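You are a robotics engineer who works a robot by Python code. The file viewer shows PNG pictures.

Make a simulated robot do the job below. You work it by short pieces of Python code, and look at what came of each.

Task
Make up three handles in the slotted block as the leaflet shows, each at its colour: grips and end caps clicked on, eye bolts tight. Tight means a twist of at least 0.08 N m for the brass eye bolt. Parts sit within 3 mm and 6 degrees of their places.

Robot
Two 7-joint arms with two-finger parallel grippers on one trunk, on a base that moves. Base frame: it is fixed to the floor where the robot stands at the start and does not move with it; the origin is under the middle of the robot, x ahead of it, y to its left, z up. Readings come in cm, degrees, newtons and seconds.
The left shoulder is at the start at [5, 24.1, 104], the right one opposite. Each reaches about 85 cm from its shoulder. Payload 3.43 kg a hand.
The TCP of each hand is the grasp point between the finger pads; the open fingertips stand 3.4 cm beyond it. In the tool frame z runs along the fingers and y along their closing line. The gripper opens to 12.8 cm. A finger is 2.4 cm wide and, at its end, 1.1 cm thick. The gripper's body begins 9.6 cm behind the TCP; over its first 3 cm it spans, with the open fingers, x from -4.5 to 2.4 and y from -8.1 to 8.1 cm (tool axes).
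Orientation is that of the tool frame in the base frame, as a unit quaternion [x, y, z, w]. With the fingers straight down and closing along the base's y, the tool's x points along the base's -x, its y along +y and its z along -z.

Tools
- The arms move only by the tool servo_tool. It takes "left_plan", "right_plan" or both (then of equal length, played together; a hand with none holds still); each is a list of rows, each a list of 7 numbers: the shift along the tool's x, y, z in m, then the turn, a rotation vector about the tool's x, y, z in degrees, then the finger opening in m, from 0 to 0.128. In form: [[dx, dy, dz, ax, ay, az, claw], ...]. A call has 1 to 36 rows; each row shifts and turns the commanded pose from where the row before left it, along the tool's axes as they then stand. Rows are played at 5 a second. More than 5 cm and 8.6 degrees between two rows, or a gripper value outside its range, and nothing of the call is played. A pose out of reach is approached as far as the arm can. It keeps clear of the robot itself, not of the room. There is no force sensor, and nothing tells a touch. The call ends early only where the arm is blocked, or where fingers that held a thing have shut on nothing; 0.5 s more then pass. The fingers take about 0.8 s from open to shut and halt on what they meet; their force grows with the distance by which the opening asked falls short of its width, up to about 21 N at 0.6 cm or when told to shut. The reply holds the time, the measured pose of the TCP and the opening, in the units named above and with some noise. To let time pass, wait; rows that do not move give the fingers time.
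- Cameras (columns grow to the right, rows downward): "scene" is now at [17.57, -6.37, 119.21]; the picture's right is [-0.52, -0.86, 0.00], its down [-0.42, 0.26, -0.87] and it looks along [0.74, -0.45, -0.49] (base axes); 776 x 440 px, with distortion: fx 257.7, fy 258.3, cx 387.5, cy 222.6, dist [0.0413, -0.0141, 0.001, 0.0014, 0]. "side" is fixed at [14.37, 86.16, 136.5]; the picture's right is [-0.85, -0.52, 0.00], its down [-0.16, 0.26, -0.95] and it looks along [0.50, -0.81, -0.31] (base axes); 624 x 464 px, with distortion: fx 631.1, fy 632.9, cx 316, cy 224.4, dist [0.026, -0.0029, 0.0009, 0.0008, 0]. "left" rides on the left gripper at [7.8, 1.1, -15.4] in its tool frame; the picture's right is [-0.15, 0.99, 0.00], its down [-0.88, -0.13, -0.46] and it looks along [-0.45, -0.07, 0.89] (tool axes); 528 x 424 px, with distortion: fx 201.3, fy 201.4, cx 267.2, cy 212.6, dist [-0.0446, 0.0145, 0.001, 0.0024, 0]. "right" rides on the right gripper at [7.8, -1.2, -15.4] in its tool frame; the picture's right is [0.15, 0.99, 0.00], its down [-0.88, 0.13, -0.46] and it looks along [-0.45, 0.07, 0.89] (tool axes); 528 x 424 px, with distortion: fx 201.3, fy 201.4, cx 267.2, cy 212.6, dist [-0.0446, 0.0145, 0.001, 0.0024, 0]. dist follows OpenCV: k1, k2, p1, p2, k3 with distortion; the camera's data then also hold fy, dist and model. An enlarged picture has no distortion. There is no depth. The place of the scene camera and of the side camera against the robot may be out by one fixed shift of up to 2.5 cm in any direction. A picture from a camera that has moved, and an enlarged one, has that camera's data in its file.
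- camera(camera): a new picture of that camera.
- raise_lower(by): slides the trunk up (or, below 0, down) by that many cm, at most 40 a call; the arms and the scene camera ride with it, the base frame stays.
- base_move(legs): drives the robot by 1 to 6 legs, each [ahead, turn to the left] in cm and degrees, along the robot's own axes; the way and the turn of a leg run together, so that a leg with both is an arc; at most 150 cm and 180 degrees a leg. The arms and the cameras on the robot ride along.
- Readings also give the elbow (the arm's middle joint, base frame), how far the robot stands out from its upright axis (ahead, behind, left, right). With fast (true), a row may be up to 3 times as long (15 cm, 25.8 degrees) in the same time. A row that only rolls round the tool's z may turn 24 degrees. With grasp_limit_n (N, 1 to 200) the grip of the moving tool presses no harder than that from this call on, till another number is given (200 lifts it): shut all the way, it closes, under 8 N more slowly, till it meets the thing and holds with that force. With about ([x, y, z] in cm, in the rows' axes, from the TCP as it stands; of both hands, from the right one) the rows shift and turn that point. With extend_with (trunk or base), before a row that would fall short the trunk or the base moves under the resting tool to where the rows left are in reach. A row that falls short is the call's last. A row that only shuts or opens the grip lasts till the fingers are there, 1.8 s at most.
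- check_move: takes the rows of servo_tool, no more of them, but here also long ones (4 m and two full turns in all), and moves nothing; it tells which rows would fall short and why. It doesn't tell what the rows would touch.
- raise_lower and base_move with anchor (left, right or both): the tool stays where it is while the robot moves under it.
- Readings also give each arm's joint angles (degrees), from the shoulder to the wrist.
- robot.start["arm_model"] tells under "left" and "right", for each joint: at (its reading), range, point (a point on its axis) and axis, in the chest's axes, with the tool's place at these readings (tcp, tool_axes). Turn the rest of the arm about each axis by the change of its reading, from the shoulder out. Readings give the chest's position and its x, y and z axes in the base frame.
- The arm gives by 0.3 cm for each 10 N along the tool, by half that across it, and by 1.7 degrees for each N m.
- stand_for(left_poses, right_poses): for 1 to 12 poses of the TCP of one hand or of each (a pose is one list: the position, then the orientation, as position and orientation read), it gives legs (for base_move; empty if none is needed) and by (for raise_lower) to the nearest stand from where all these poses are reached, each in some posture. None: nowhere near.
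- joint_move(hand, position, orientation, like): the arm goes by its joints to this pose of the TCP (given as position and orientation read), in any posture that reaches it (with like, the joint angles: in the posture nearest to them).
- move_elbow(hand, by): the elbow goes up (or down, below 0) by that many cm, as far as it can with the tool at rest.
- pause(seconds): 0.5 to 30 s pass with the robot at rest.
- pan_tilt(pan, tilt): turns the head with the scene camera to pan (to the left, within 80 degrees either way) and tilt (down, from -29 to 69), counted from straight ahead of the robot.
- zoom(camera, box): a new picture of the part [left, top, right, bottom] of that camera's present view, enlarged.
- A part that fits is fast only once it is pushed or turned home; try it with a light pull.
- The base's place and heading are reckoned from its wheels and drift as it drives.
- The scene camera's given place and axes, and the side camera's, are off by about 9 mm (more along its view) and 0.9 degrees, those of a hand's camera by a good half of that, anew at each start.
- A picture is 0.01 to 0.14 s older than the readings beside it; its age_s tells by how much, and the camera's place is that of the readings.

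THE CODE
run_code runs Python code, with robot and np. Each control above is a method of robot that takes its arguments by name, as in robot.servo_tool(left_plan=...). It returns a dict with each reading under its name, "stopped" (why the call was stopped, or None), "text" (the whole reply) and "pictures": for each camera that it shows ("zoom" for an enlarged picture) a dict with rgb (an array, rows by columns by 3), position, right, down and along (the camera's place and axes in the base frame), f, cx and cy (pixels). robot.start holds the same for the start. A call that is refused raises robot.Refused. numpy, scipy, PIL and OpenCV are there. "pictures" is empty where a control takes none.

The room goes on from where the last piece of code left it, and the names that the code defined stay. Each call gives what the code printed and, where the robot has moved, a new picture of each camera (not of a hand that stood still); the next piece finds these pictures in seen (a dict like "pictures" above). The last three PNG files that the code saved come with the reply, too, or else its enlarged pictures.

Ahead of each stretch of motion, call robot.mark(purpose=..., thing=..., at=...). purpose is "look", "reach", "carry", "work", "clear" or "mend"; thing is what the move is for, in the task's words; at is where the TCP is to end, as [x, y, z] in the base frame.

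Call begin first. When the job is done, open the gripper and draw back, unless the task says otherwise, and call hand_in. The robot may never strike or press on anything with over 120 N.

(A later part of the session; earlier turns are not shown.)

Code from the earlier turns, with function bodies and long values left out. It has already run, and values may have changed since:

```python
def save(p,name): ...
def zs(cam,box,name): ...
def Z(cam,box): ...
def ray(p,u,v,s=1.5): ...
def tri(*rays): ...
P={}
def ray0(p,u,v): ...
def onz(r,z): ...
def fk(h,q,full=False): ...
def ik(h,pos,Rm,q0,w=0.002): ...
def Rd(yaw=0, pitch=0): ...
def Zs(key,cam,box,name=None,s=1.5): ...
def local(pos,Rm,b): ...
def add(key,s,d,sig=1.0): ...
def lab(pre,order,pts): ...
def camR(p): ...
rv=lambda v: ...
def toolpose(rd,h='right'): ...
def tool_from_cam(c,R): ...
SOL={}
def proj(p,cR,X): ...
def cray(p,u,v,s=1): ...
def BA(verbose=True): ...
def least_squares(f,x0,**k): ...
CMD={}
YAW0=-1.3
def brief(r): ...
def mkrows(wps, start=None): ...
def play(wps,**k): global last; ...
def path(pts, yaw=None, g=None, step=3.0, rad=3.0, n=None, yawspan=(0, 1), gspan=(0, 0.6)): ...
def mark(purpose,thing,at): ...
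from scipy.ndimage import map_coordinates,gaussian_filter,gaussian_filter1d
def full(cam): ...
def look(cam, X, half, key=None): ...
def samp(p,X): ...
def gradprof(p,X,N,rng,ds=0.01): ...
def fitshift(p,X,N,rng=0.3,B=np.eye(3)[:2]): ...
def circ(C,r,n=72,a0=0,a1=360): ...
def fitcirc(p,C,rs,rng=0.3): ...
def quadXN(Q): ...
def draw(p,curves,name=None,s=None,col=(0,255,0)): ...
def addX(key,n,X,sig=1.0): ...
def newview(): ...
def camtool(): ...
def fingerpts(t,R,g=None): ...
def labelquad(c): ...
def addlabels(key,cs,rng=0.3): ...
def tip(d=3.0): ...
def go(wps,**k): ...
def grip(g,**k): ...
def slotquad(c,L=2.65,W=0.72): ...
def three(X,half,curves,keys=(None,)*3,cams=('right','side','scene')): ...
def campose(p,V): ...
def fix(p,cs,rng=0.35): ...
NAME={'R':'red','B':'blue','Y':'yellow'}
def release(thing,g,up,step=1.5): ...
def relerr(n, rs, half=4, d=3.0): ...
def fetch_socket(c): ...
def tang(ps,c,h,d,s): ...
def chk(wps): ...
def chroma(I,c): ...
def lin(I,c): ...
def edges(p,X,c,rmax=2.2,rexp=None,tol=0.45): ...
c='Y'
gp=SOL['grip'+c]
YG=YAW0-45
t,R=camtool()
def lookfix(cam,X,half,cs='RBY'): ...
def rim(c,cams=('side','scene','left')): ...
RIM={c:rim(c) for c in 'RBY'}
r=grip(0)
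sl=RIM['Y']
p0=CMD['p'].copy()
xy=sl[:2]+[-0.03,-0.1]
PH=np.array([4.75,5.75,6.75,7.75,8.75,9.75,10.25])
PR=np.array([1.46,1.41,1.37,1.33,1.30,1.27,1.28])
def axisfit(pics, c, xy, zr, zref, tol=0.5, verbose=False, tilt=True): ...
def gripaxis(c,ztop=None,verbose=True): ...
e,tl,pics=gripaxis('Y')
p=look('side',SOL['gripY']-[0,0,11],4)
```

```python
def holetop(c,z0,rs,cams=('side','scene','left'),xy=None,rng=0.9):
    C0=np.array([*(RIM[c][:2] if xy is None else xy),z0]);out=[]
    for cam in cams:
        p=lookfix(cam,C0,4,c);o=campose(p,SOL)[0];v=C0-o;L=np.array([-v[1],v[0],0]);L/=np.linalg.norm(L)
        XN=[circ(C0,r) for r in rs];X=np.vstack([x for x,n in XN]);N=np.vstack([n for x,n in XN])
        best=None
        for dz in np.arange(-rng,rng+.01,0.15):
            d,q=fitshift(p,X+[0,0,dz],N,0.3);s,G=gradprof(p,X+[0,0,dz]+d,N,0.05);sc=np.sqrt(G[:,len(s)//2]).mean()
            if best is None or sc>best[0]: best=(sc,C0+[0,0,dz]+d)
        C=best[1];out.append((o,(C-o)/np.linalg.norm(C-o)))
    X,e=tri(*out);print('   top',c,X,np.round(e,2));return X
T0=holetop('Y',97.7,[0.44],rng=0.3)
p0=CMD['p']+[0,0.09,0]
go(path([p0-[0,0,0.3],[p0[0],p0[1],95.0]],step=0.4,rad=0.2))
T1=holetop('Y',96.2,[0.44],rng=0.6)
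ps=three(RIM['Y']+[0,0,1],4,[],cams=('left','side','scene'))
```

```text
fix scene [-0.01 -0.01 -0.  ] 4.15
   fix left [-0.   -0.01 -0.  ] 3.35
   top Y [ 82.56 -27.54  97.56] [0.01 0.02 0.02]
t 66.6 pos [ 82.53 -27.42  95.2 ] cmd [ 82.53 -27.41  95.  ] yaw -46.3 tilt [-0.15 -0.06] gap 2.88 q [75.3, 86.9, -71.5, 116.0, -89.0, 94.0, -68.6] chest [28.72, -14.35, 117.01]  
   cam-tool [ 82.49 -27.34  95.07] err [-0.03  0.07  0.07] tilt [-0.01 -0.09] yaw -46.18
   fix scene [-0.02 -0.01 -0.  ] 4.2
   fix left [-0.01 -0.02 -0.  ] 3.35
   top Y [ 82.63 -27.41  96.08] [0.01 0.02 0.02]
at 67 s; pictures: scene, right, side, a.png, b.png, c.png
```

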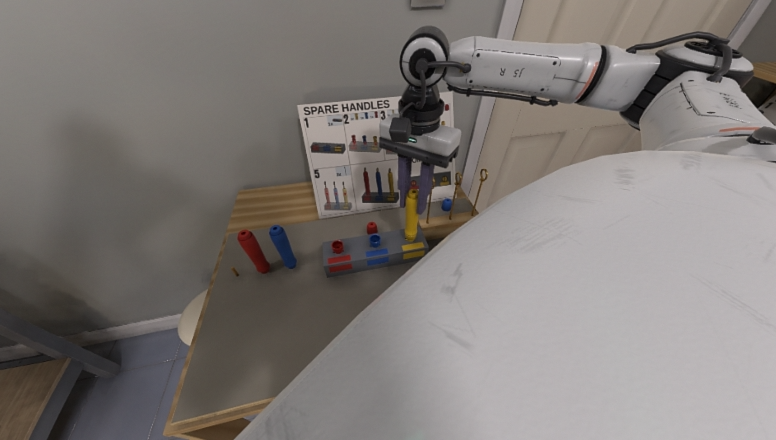

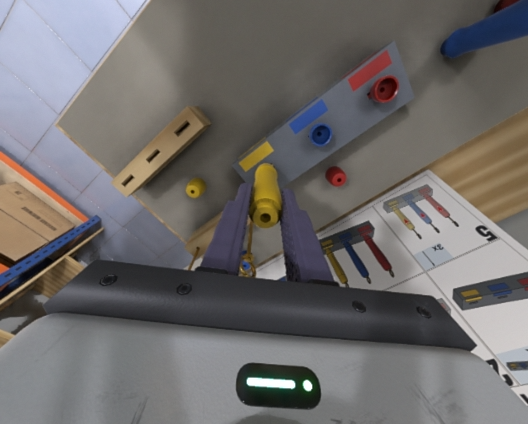

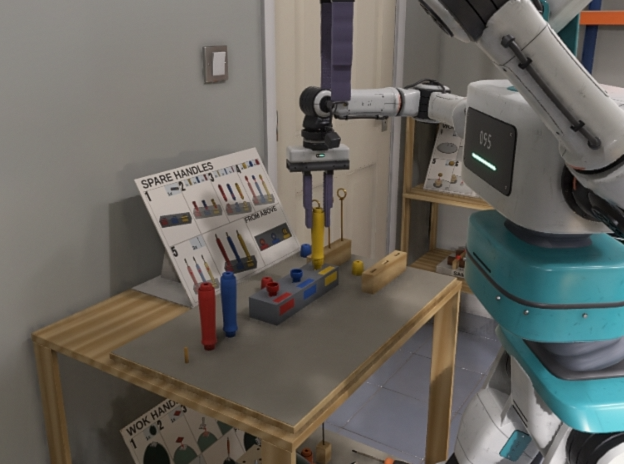

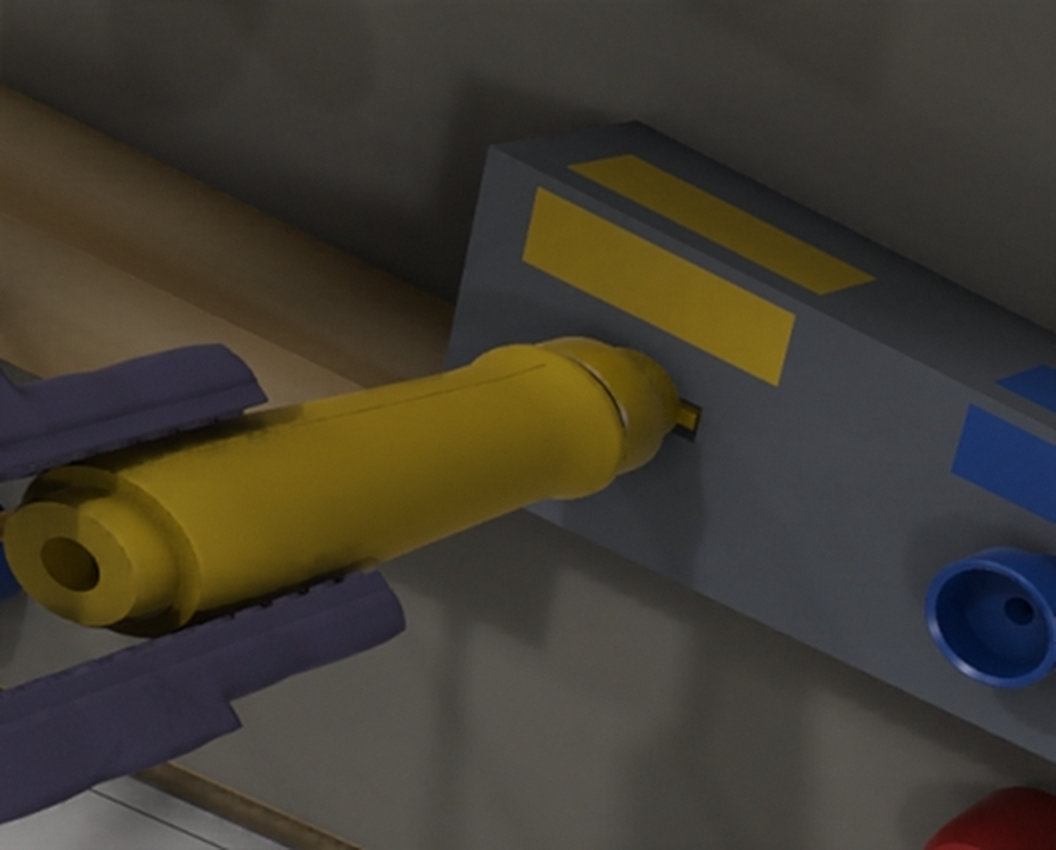

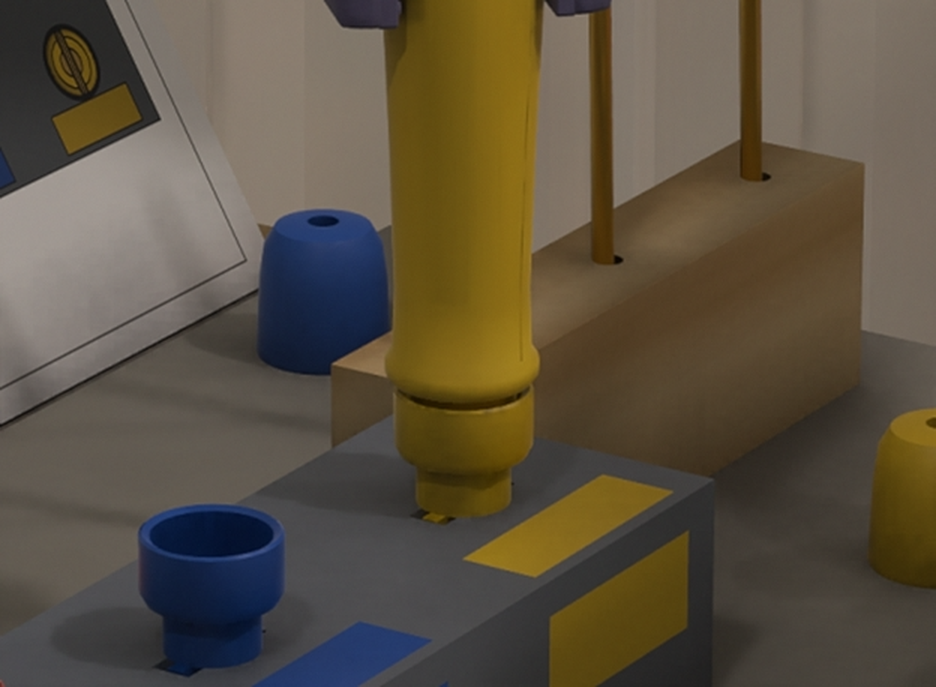

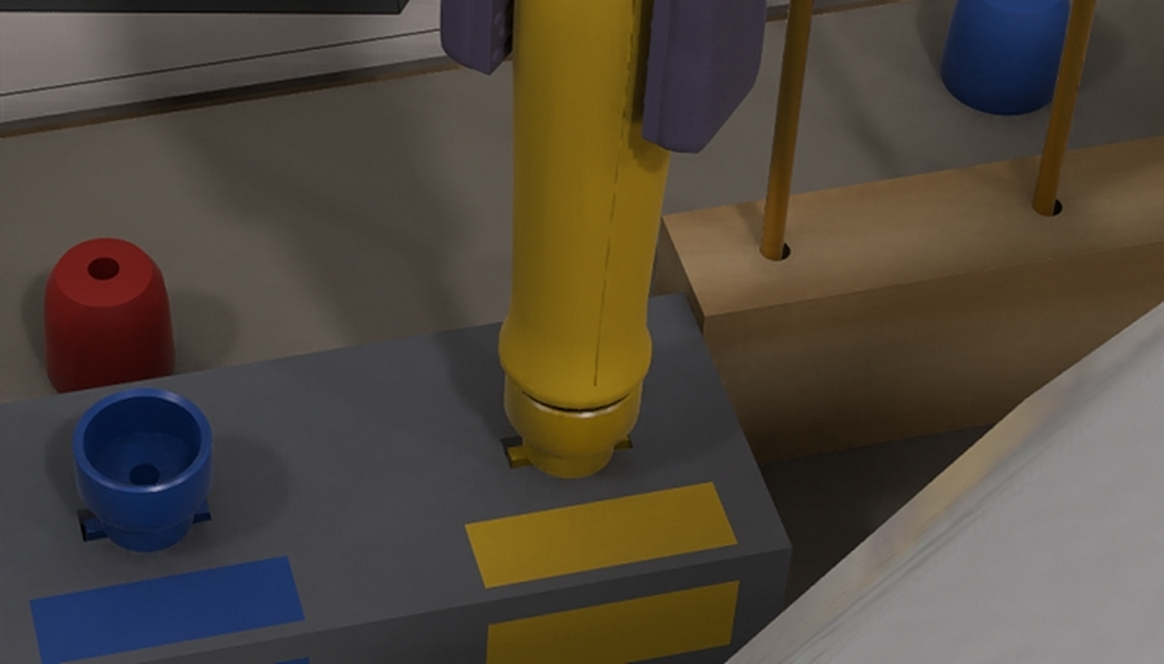

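```python
p0=CMD['p'].copy();mark('work','yellow grip',[p0[0],p0[1],94.35])
go(path([[p0[0],p0[1],94.35]],n=4))
T2=holetop('Y',96.0,[0.44],rng=0.3)
ps=three(RIM['Y']+[0,0,1],4,[],cams=('left','side','scene'))
```

```text
t 67.5 pos [ 82.58 -27.45  95.06] cmd [ 82.53 -27.41  94.35] yaw -46.3 tilt [ 0.12 -0.3 ] gap 2.88 q [75.1, 86.6, -71.5, 115.9, -89.3, 94.0, -68.3] chest [28.64, -14.44, 117.01]  
   cam-tool [ 82.52 -27.3   95.13] err [-0.01  0.11  0.78] tilt [ 0.04 -0.33] yaw -46.28
   fix scene [-0.04 -0.03 -0.  ] 4.17
   fix left [-0.05 -0.04 -0.  ] 3.32
   top Y [ 82.57 -27.34  96.01] [0.01 0.02 0.02]
at 68 s; pictures: scene, side, a.png, b.png, c.png
```

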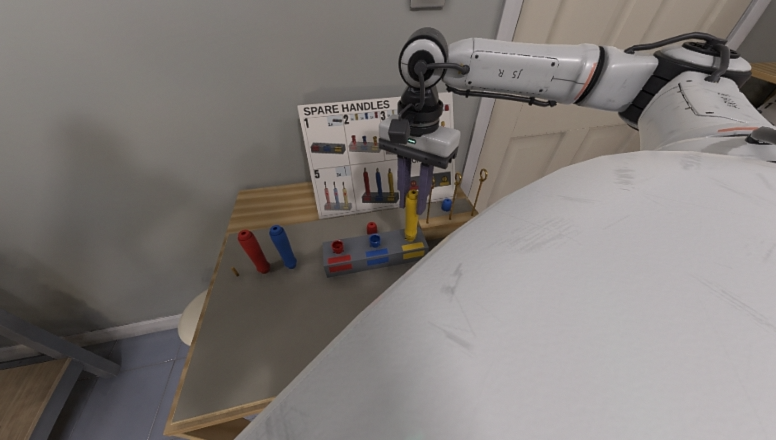

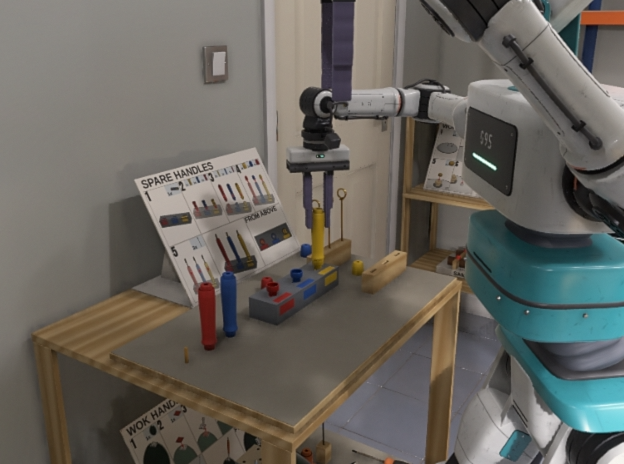

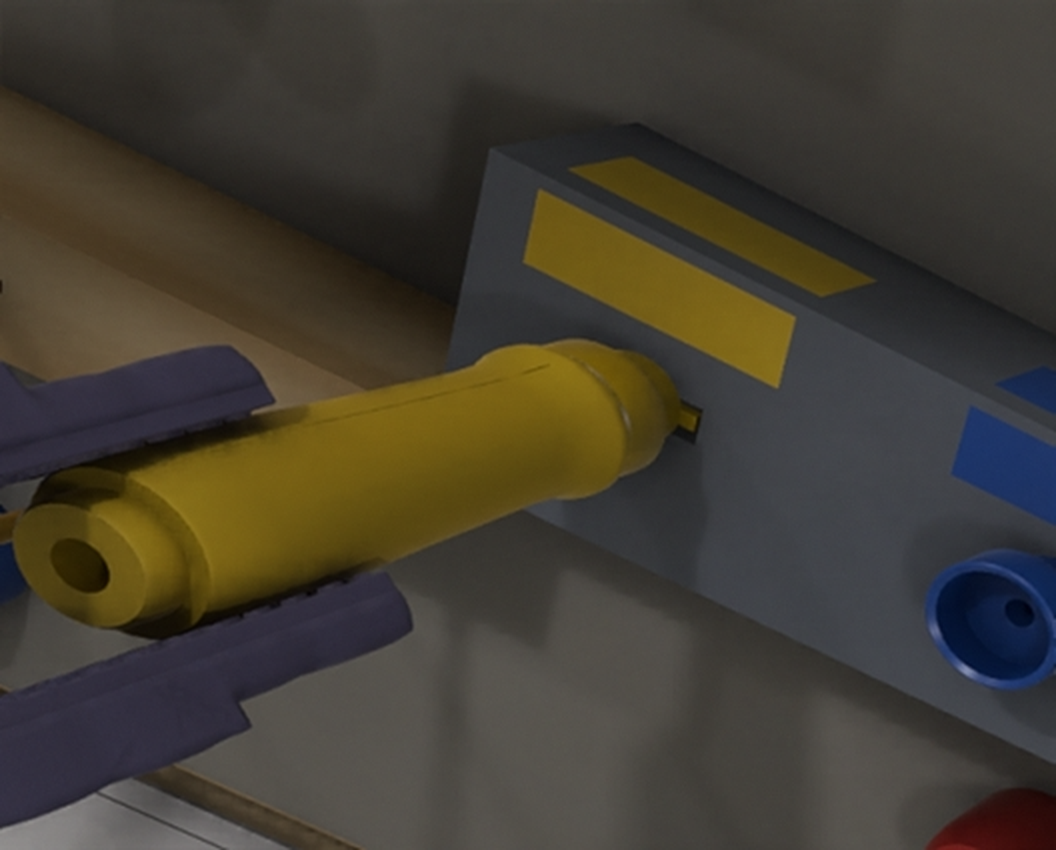

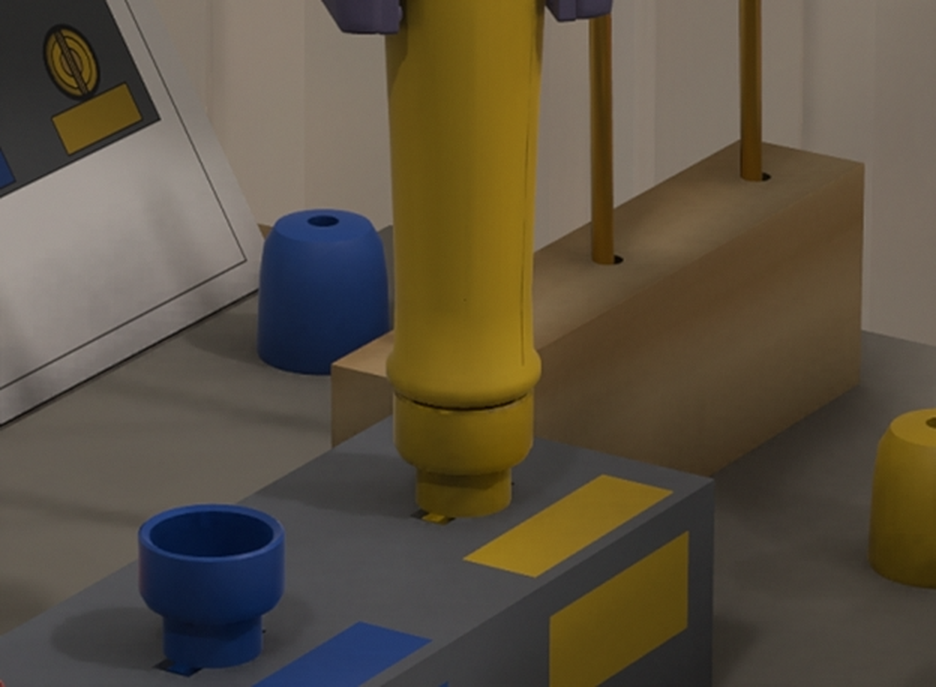

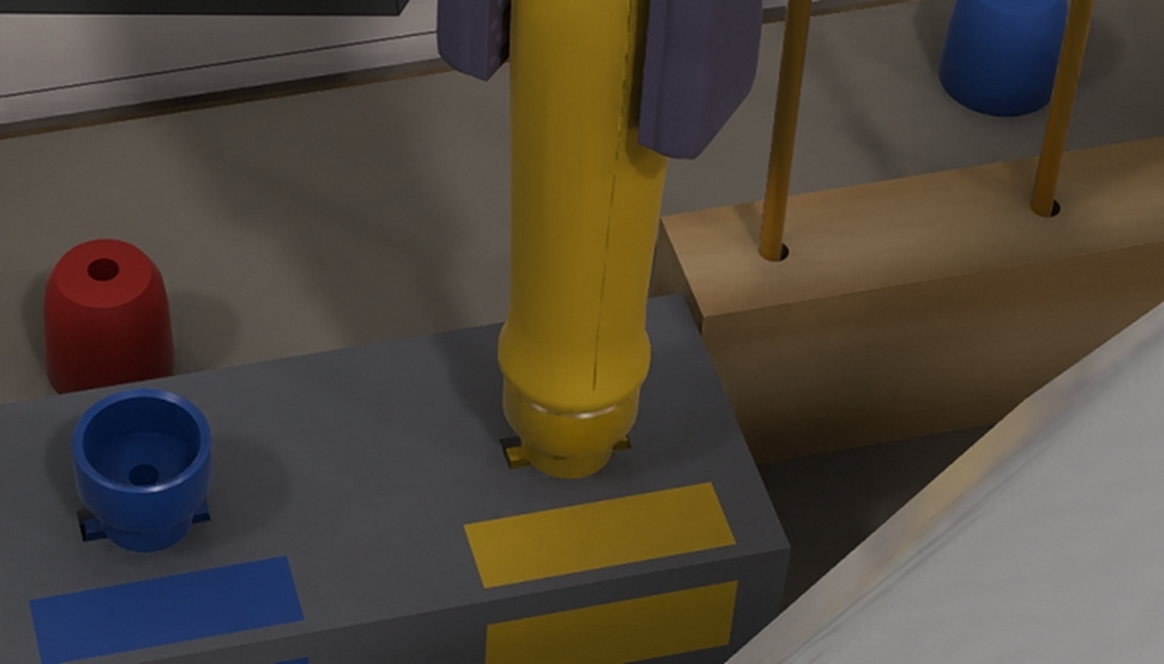

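```python
p0=CMD['p'].copy();mark('work','yellow grip',[p0[0],p0[1],95.6])
go(path([[p0[0],p0[1],95.6]],n=4))
T3=holetop('Y',96.4,[0.44],rng=0.3)
ps=three(RIM['Y']+[0,0,1],4,[],cams=('left','side','scene'))
zs('scene',[360,185,400,210],'a.png')
```

```text
t 68.6 pos [ 82.61 -27.43  95.56] cmd [ 82.53 -27.41  95.6 ] yaw -46.4 tilt [0. 0.] gap 2.88 q [75.5, 86.9, -70.8, 116.0, -88.6, 94.6, -68.5] chest [28.82, -14.32, 117.02]  
   cam-tool [ 82.59 -27.32  95.45] err [ 0.07  0.1  -0.15] tilt [-0.02 -0.03] yaw -46.26
   fix scene [-0.01 -0.01 -0.  ] 4.18
   fix left [-0.   -0.02 -0.  ] 3.35
   top Y [ 82.6  -27.39  96.45] [0.01 0.02 0.02]
at 69 s; pictures: scene, right, side, b.png, c.png, a.png
```

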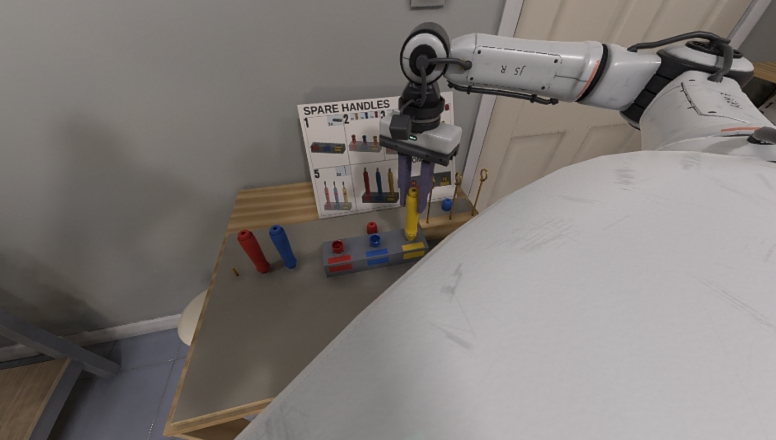

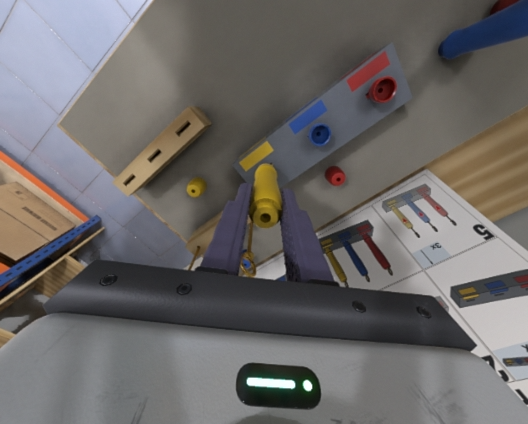

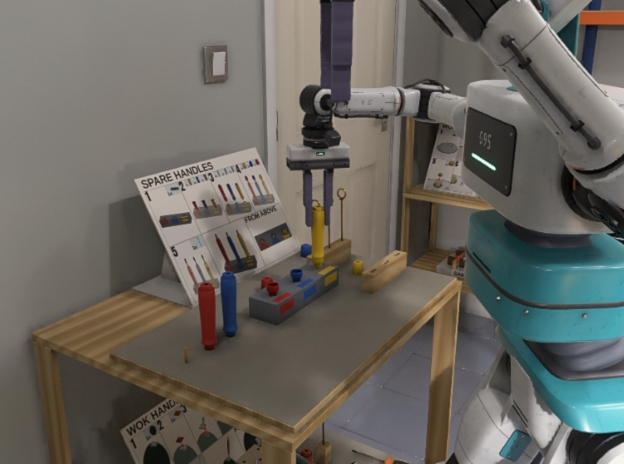

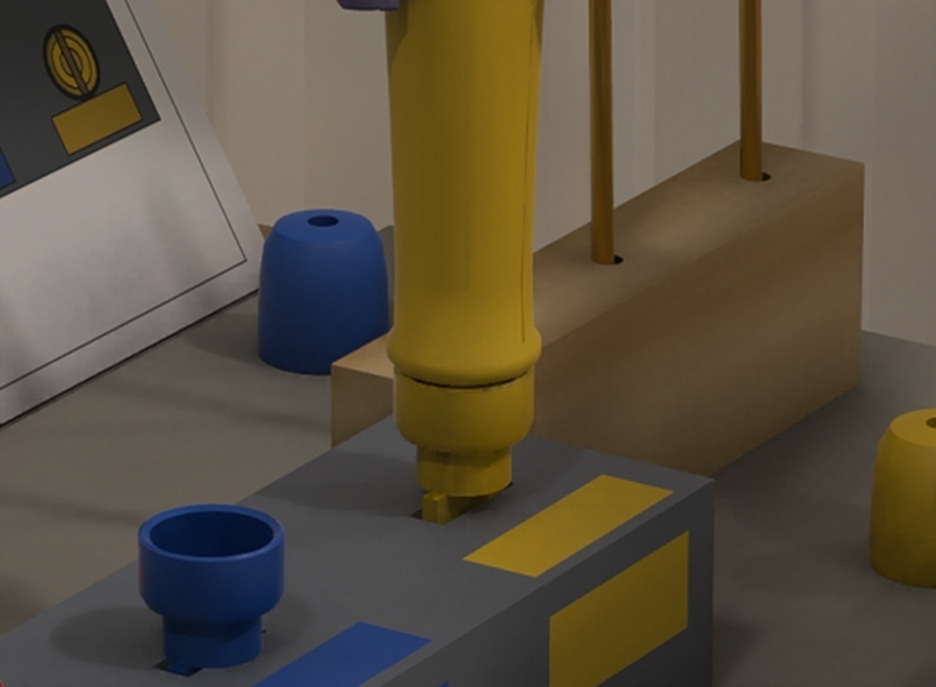

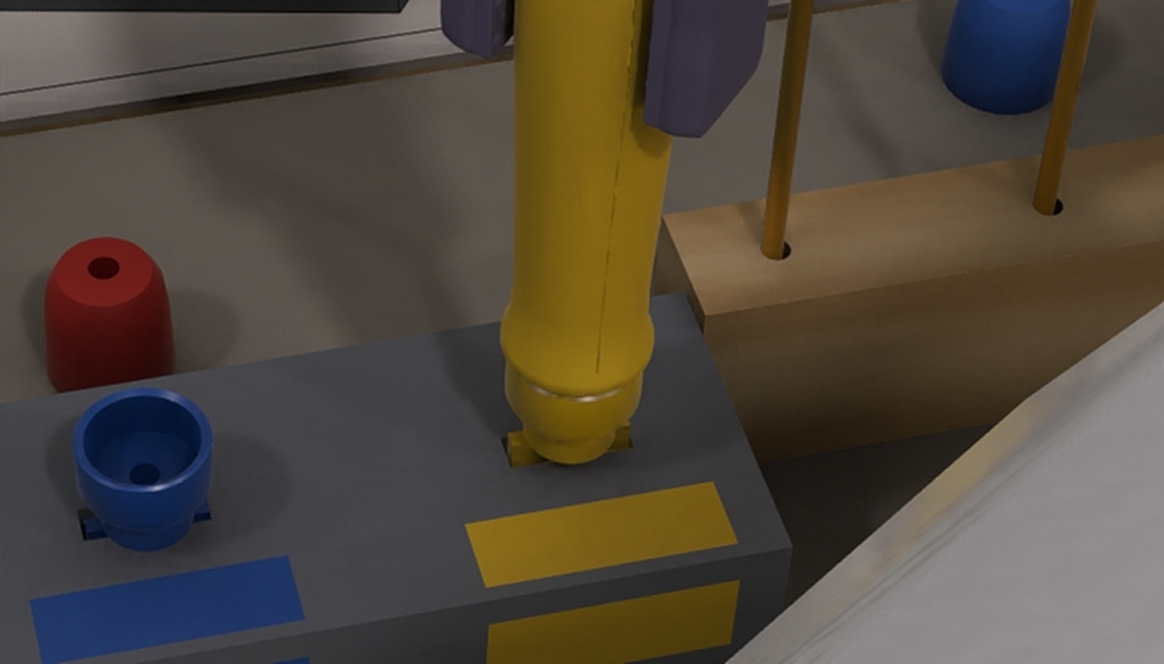

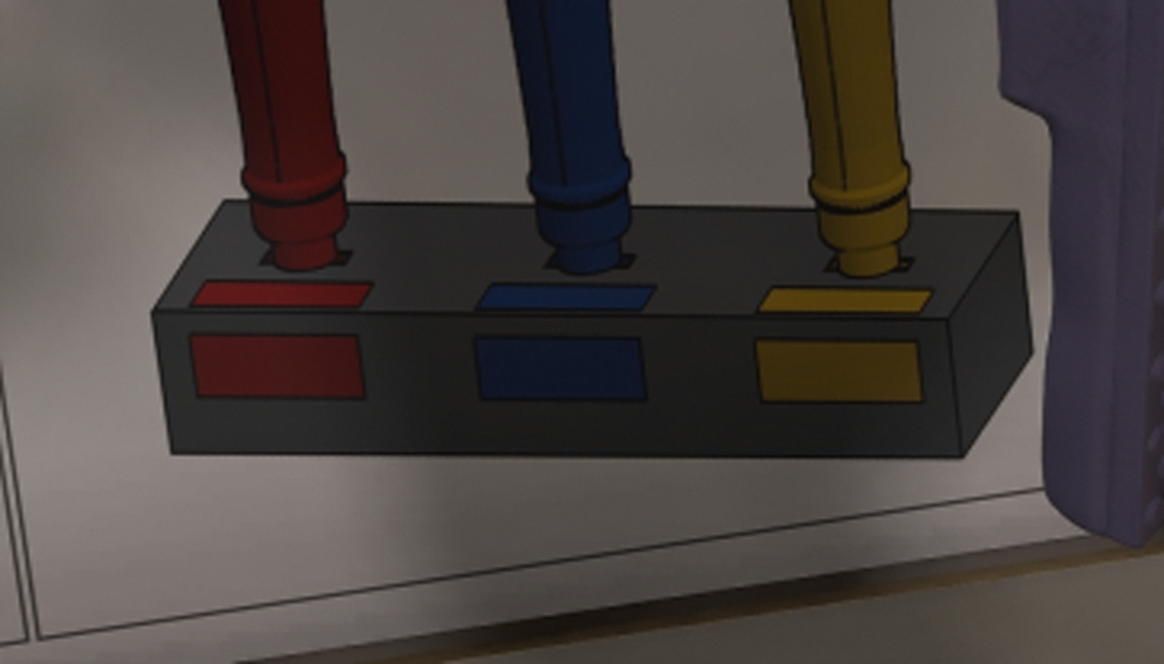

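```python
def setdown(thing,z):
    p0=CMD['p'].copy();mark('work',thing,[p0[0],p0[1],z]);go(path([[p0[0],p0[1],z]],n=2))
def fetch_grip(c):
    gp=SOL['grip'+c];p0=CMD['p'].copy();th=NAME[c]+' grip'
    mark('reach',th,[gp[0],gp[1],gp[2]-1.0]);xy=gp[:2]-[0.04,0.02]
    go(chk(path([[p0[0],p0[1],101.5],[p0[0]+.5,p0[1]+7,101.5],[*xy,99],[*xy,94.7]],rad=[2,4,3],step=3.2,g=5.0)))
    e,q=relerr('grip'+c,[0.44,1.02]);assert q>1.8 and np.abs(e[:2]).max()<0.4
    go(path([[CMD['p'][0]-e[0],CMD['p'][1]-e[1],gp[2]-1.0]],step=1.8))
    e,q=relerr('grip'+c,[0.44,1.02],d=1);assert np.abs(e[:2]).max()<0.2
    r=grip(0);assert 2.7<r['right_finger_gap']<3.2
    sl=RIM[c];p0=CMD['p'].copy();mark('carry',th,[sl[0],sl[1],95.0]);xy=sl[:2]+[-0.03,-0.02]
    go(chk(path([p0+[0,0,10],[*xy,99.5],[*xy,96.7]],rad=[4.5,2.5],step=2.5)))
    e,tl,pics=gripaxis(c)
    three(sl+[0,0,2],5,[],cams=('left','side','scene'));return e,tl
setdown('yellow grip',95.02)
release('yellow grip',5.0,5.0,step=2)
e,tl=fetch_grip('B')
```

```text
t 69.2 pos [ 82.53 -27.42  95.07] cmd [ 82.53 -27.41  95.02] yaw -46.4 tilt [0. 0.] gap 2.88 q [74.9, 86.9, -71.2, 116.0, -89.0, 93.9, -68.5] chest [28.8, -14.32, 117.04]  
   cam-tool [ 82.47 -27.27  95.11] err [-0.05  0.14  0.09] tilt [-0.09 -0.03] yaw -46.25
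t 71.3 pos [ 82.49 -27.45 100.09] cmd [ 82.53 -27.41 100.02] yaw -46.3 tilt [0. 0.] gap 5.07 q [79.3, 85.4, -66.0, 114.6, -85.1, 102.6, -68.1] chest [28.83, -14.32, 117.03]  
   cam-tool [ 82.61 -27.29 100.02] err [0.08 0.13 0.  ] tilt [-0.12 -0.05] yaw -46.11
t 74.4 pos [84.9   0.87 94.79] cmd [84.96  0.96 94.7 ] yaw -46.4 tilt [0. 0.] gap 5.07 q [85.1, 34.4, -79.5, 79.1, -95.5, 96.9, -53.5] chest [28.81, -14.31, 116.95]  
   cam-tool [84.92  0.94 94.68] err [-0.03 -0.02 -0.02] tilt [-0.03 -0.07] yaw -46.20
    gripB seen shift [-0.11  0.01  0.  ] q 2.98 err [ 0.04 -0.06  1.35]
t 75.9 pos [84.77  0.93 89.25] cmd [84.92  1.02 89.33] yaw -46.3 tilt [0. 0.] gap 5.07 q [80.0, 34.3, -81.4, 78.9, -98.6, 91.3, -53.7] chest [28.8, -14.31, 116.95]  
   cam-tool [84.8   0.97 89.3 ] err [-0.11 -0.06 -0.03] tilt [-0.05 -0.06] yaw -46.28
    gripB seen shift [-0.11  0.    0.  ] q 3.30 err [-0.08 -0.02 -2.03]
t 76.6 pos [84.78  0.93 89.23] cmd [84.92  1.02 89.33] yaw -46.3 tilt [0. 0.] gap 2.84 q [80.0, 34.3, -81.4, 78.9, -98.6, 91.3, -53.7] chest [28.81, -14.3, 116.95]  
   cam-tool [84.83  0.97 89.28] err [-0.09 -0.05 -0.05] tilt [-0.03 -0.05] yaw -46.28
t 80.1 pos [ 82.73 -19.    96.77] cmd [ 82.73 -18.96  96.7 ] yaw -46.3 tilt [0. 0.] gap 2.84 q [81.9, 71.1, -73.9, 111.1, -89.3, 98.9, -58.0] chest [28.81, -14.31, 116.95]  
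   cam-tool [ 82.75 -18.83  96.79] err [0.02 0.12 0.09] tilt [-0.02  0.03] yaw -46.22
   fix scene [ 0.01 -0.02 -0.  ] 3.39
   fix left [ 0.01 -0.   -0.  ] 2.83
     side 0.37/1.56x 0.09/1.42 0.08/1.36 0.09/1.32 0.09/1.29 0.10/1.27 0.11/1.30
     scene 0.02/1.42 -0.21/1.62x 0.01/1.36 0.01/1.33 0.02/1.30 0.03/1.28 0.03/1.30
     left 0.24/1.20x 0.28/1.19x 0.07/1.36 0.07/1.33 0.09/1.30 0.09/1.28 0.10/1.36x
   axis [ 82.9  -18.93] tilt [-0.31 -0.01] n 16 rms 0.006 cond 39
   bottom err [0.14 0.  ]
at 80 s; pictures: scene, right, side, a.png, b.png, c.png
```

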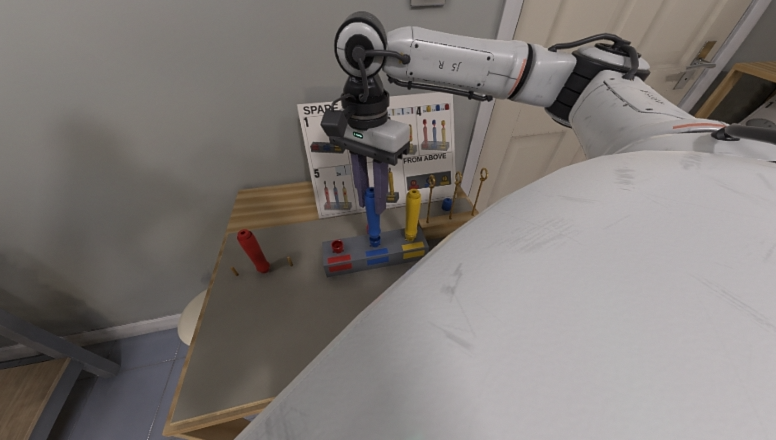

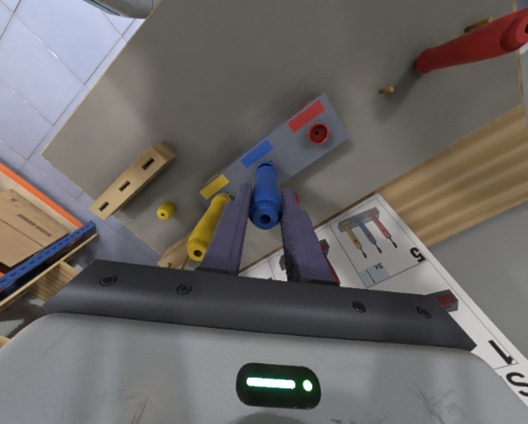

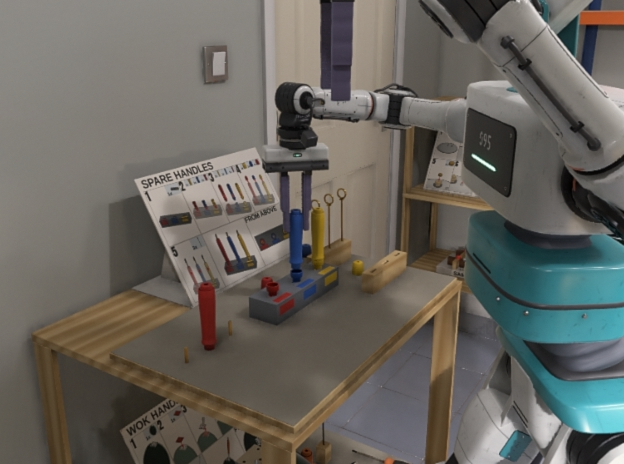

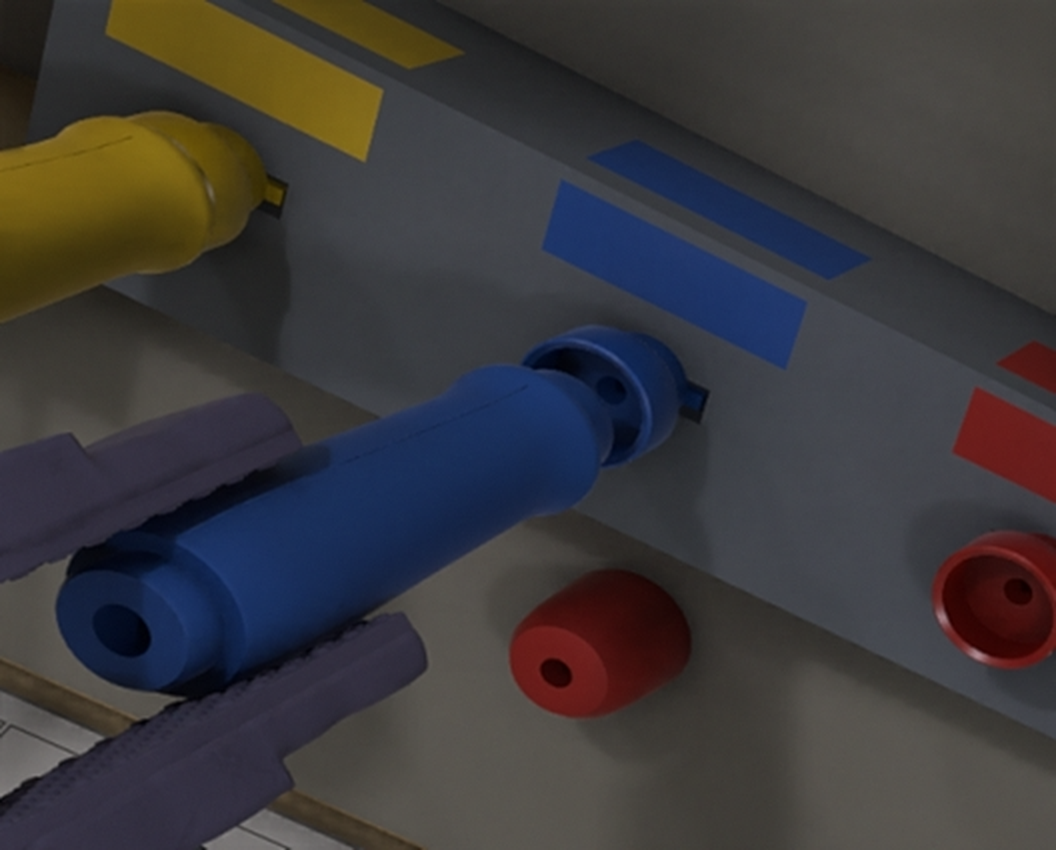

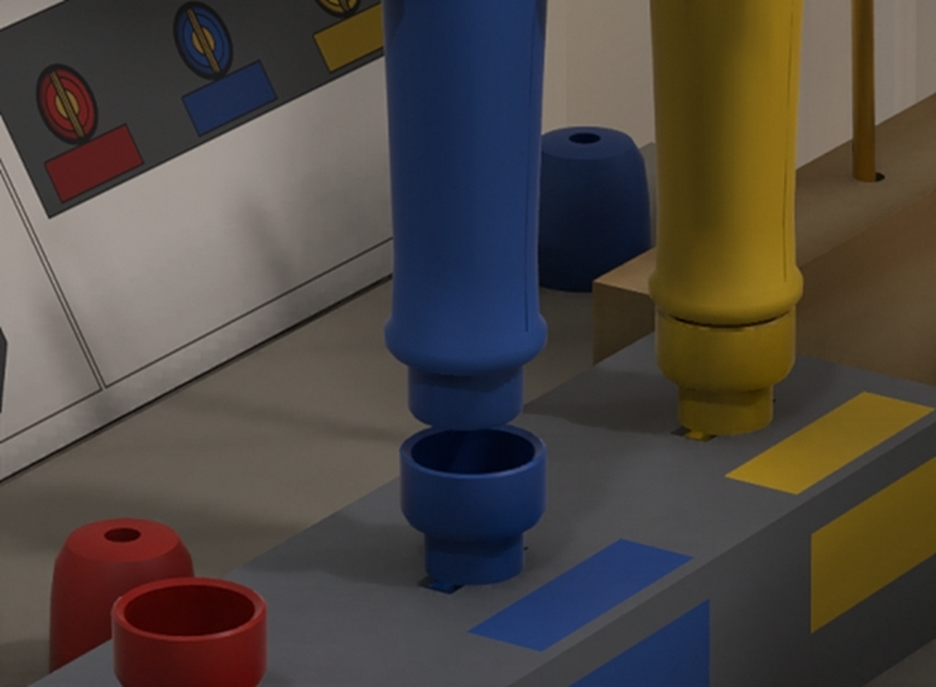

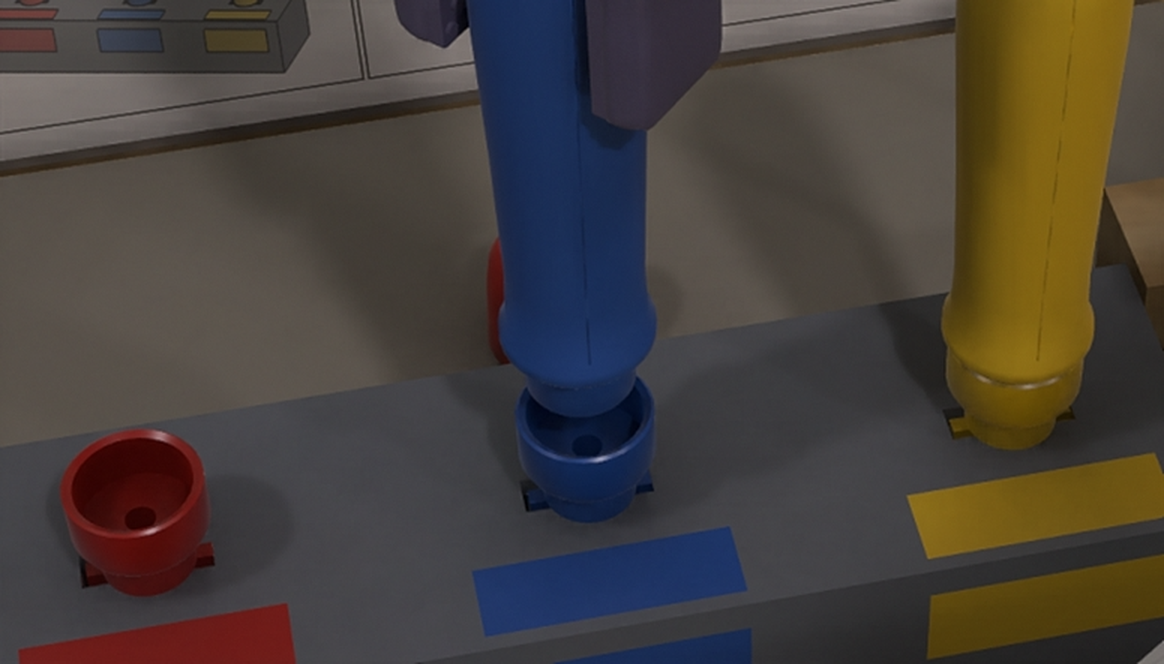

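```python
def seat_grip(c,e):
    th=NAME[c]+' grip';T0=holetop(c,97.7,[0.44],rng=0.3);dz=T0[2]-CMD['p'][2]
    p0=CMD['p']-[e[0],e[1],0];zc=96.02-dz
    go(path([p0-[0,0,0.3],[p0[0],p0[1],zc]],step=0.4,rad=0.2))
    T1=holetop(c,96.2,[0.44],rng=0.6);assert T1[2]<96.3
    mark('work',th,[p0[0],p0[1],zc-0.85]);go(path([[p0[0],p0[1],zc-0.85]],n=4))
    T2=holetop(c,96.0,[0.44],rng=0.3)
    mark('work',th,[p0[0],p0[1],zc+0.45]);go(path([[p0[0],p0[1],zc+0.45]],n=4))
    T3=holetop(c,96.4,[0.44],rng=0.3)
    three(RIM[c]+[0,0,1],4,[],cams=('left','side','scene'))
    return CMD['p'][2]-(T3[2]-T2[2])-0.12
zset=seat_grip('B',e)
```

```text
fix scene [ 0.01 -0.02 -0.  ] 3.42
   fix left [ 0.01 -0.   -0.  ] 2.89
   top B [ 82.85 -18.98  97.82] [0.01 0.02 0.03]
t 81.6 pos [ 82.57 -18.99  95.06] cmd [ 82.59 -18.96  94.9 ] yaw -46.4 tilt [0. 0.] gap 2.84 q [79.9, 71.5, -74.8, 111.7, -90.8, 96.5, -57.8] chest [28.8, -14.31, 116.95]  
   cam-tool [ 82.48 -18.91  95.05] err [-0.12  0.05  0.15] tilt [-0.18 -0.11] yaw -46.30
   fix scene [-0.   -0.01 -0.  ] 3.36
   fix left [-0.    0.01 -0.  ] 2.83
   top B [ 82.68 -18.98  96.12] [0.02 0.02 0.03]
t 82.5 pos [ 82.56 -18.99  95.12] cmd [ 82.59 -18.96  94.05] yaw -46.4 tilt [ 0.21 -0.09] gap 2.86 q [79.6, 71.4, -74.8, 111.6, -91.2, 96.3, -57.9] chest [28.67, -14.41, 116.95]  
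   cam-tool [ 82.51 -18.88  94.97] err [-0.08  0.07  0.92] tilt [ 0.11 -0.05] yaw -46.21
   fix scene [-0.03 -0.02 -0.  ] 3.26
   fix left [-0.04 -0.02 -0.  ] 2.86
   top B [ 82.68 -18.92  96.03] [0.02 0.02 0.04]
t 83.6 pos [ 82.52 -18.95  95.53] cmd [ 82.59 -18.96  95.35] yaw -46.3 tilt [-0.11  0.04] gap 2.86 q [80.1, 71.4, -74.3, 111.6, -90.6, 97.1, -57.8] chest [28.74, -14.47, 116.86]  
   cam-tool [ 82.64 -18.93  95.4 ] err [0.05 0.03 0.05] tilt [ 0.06 -0.04] yaw -46.30
   fix scene [ 0.01 -0.01 -0.  ] 3.46
   fix left [0.01 0.01 0.  ] 2.85
   top B [ 82.74 -18.94  96.46] [0.02 0.02 0.03]
at 84 s; pictures: scene, right, side, a.png, b.png, c.png
```

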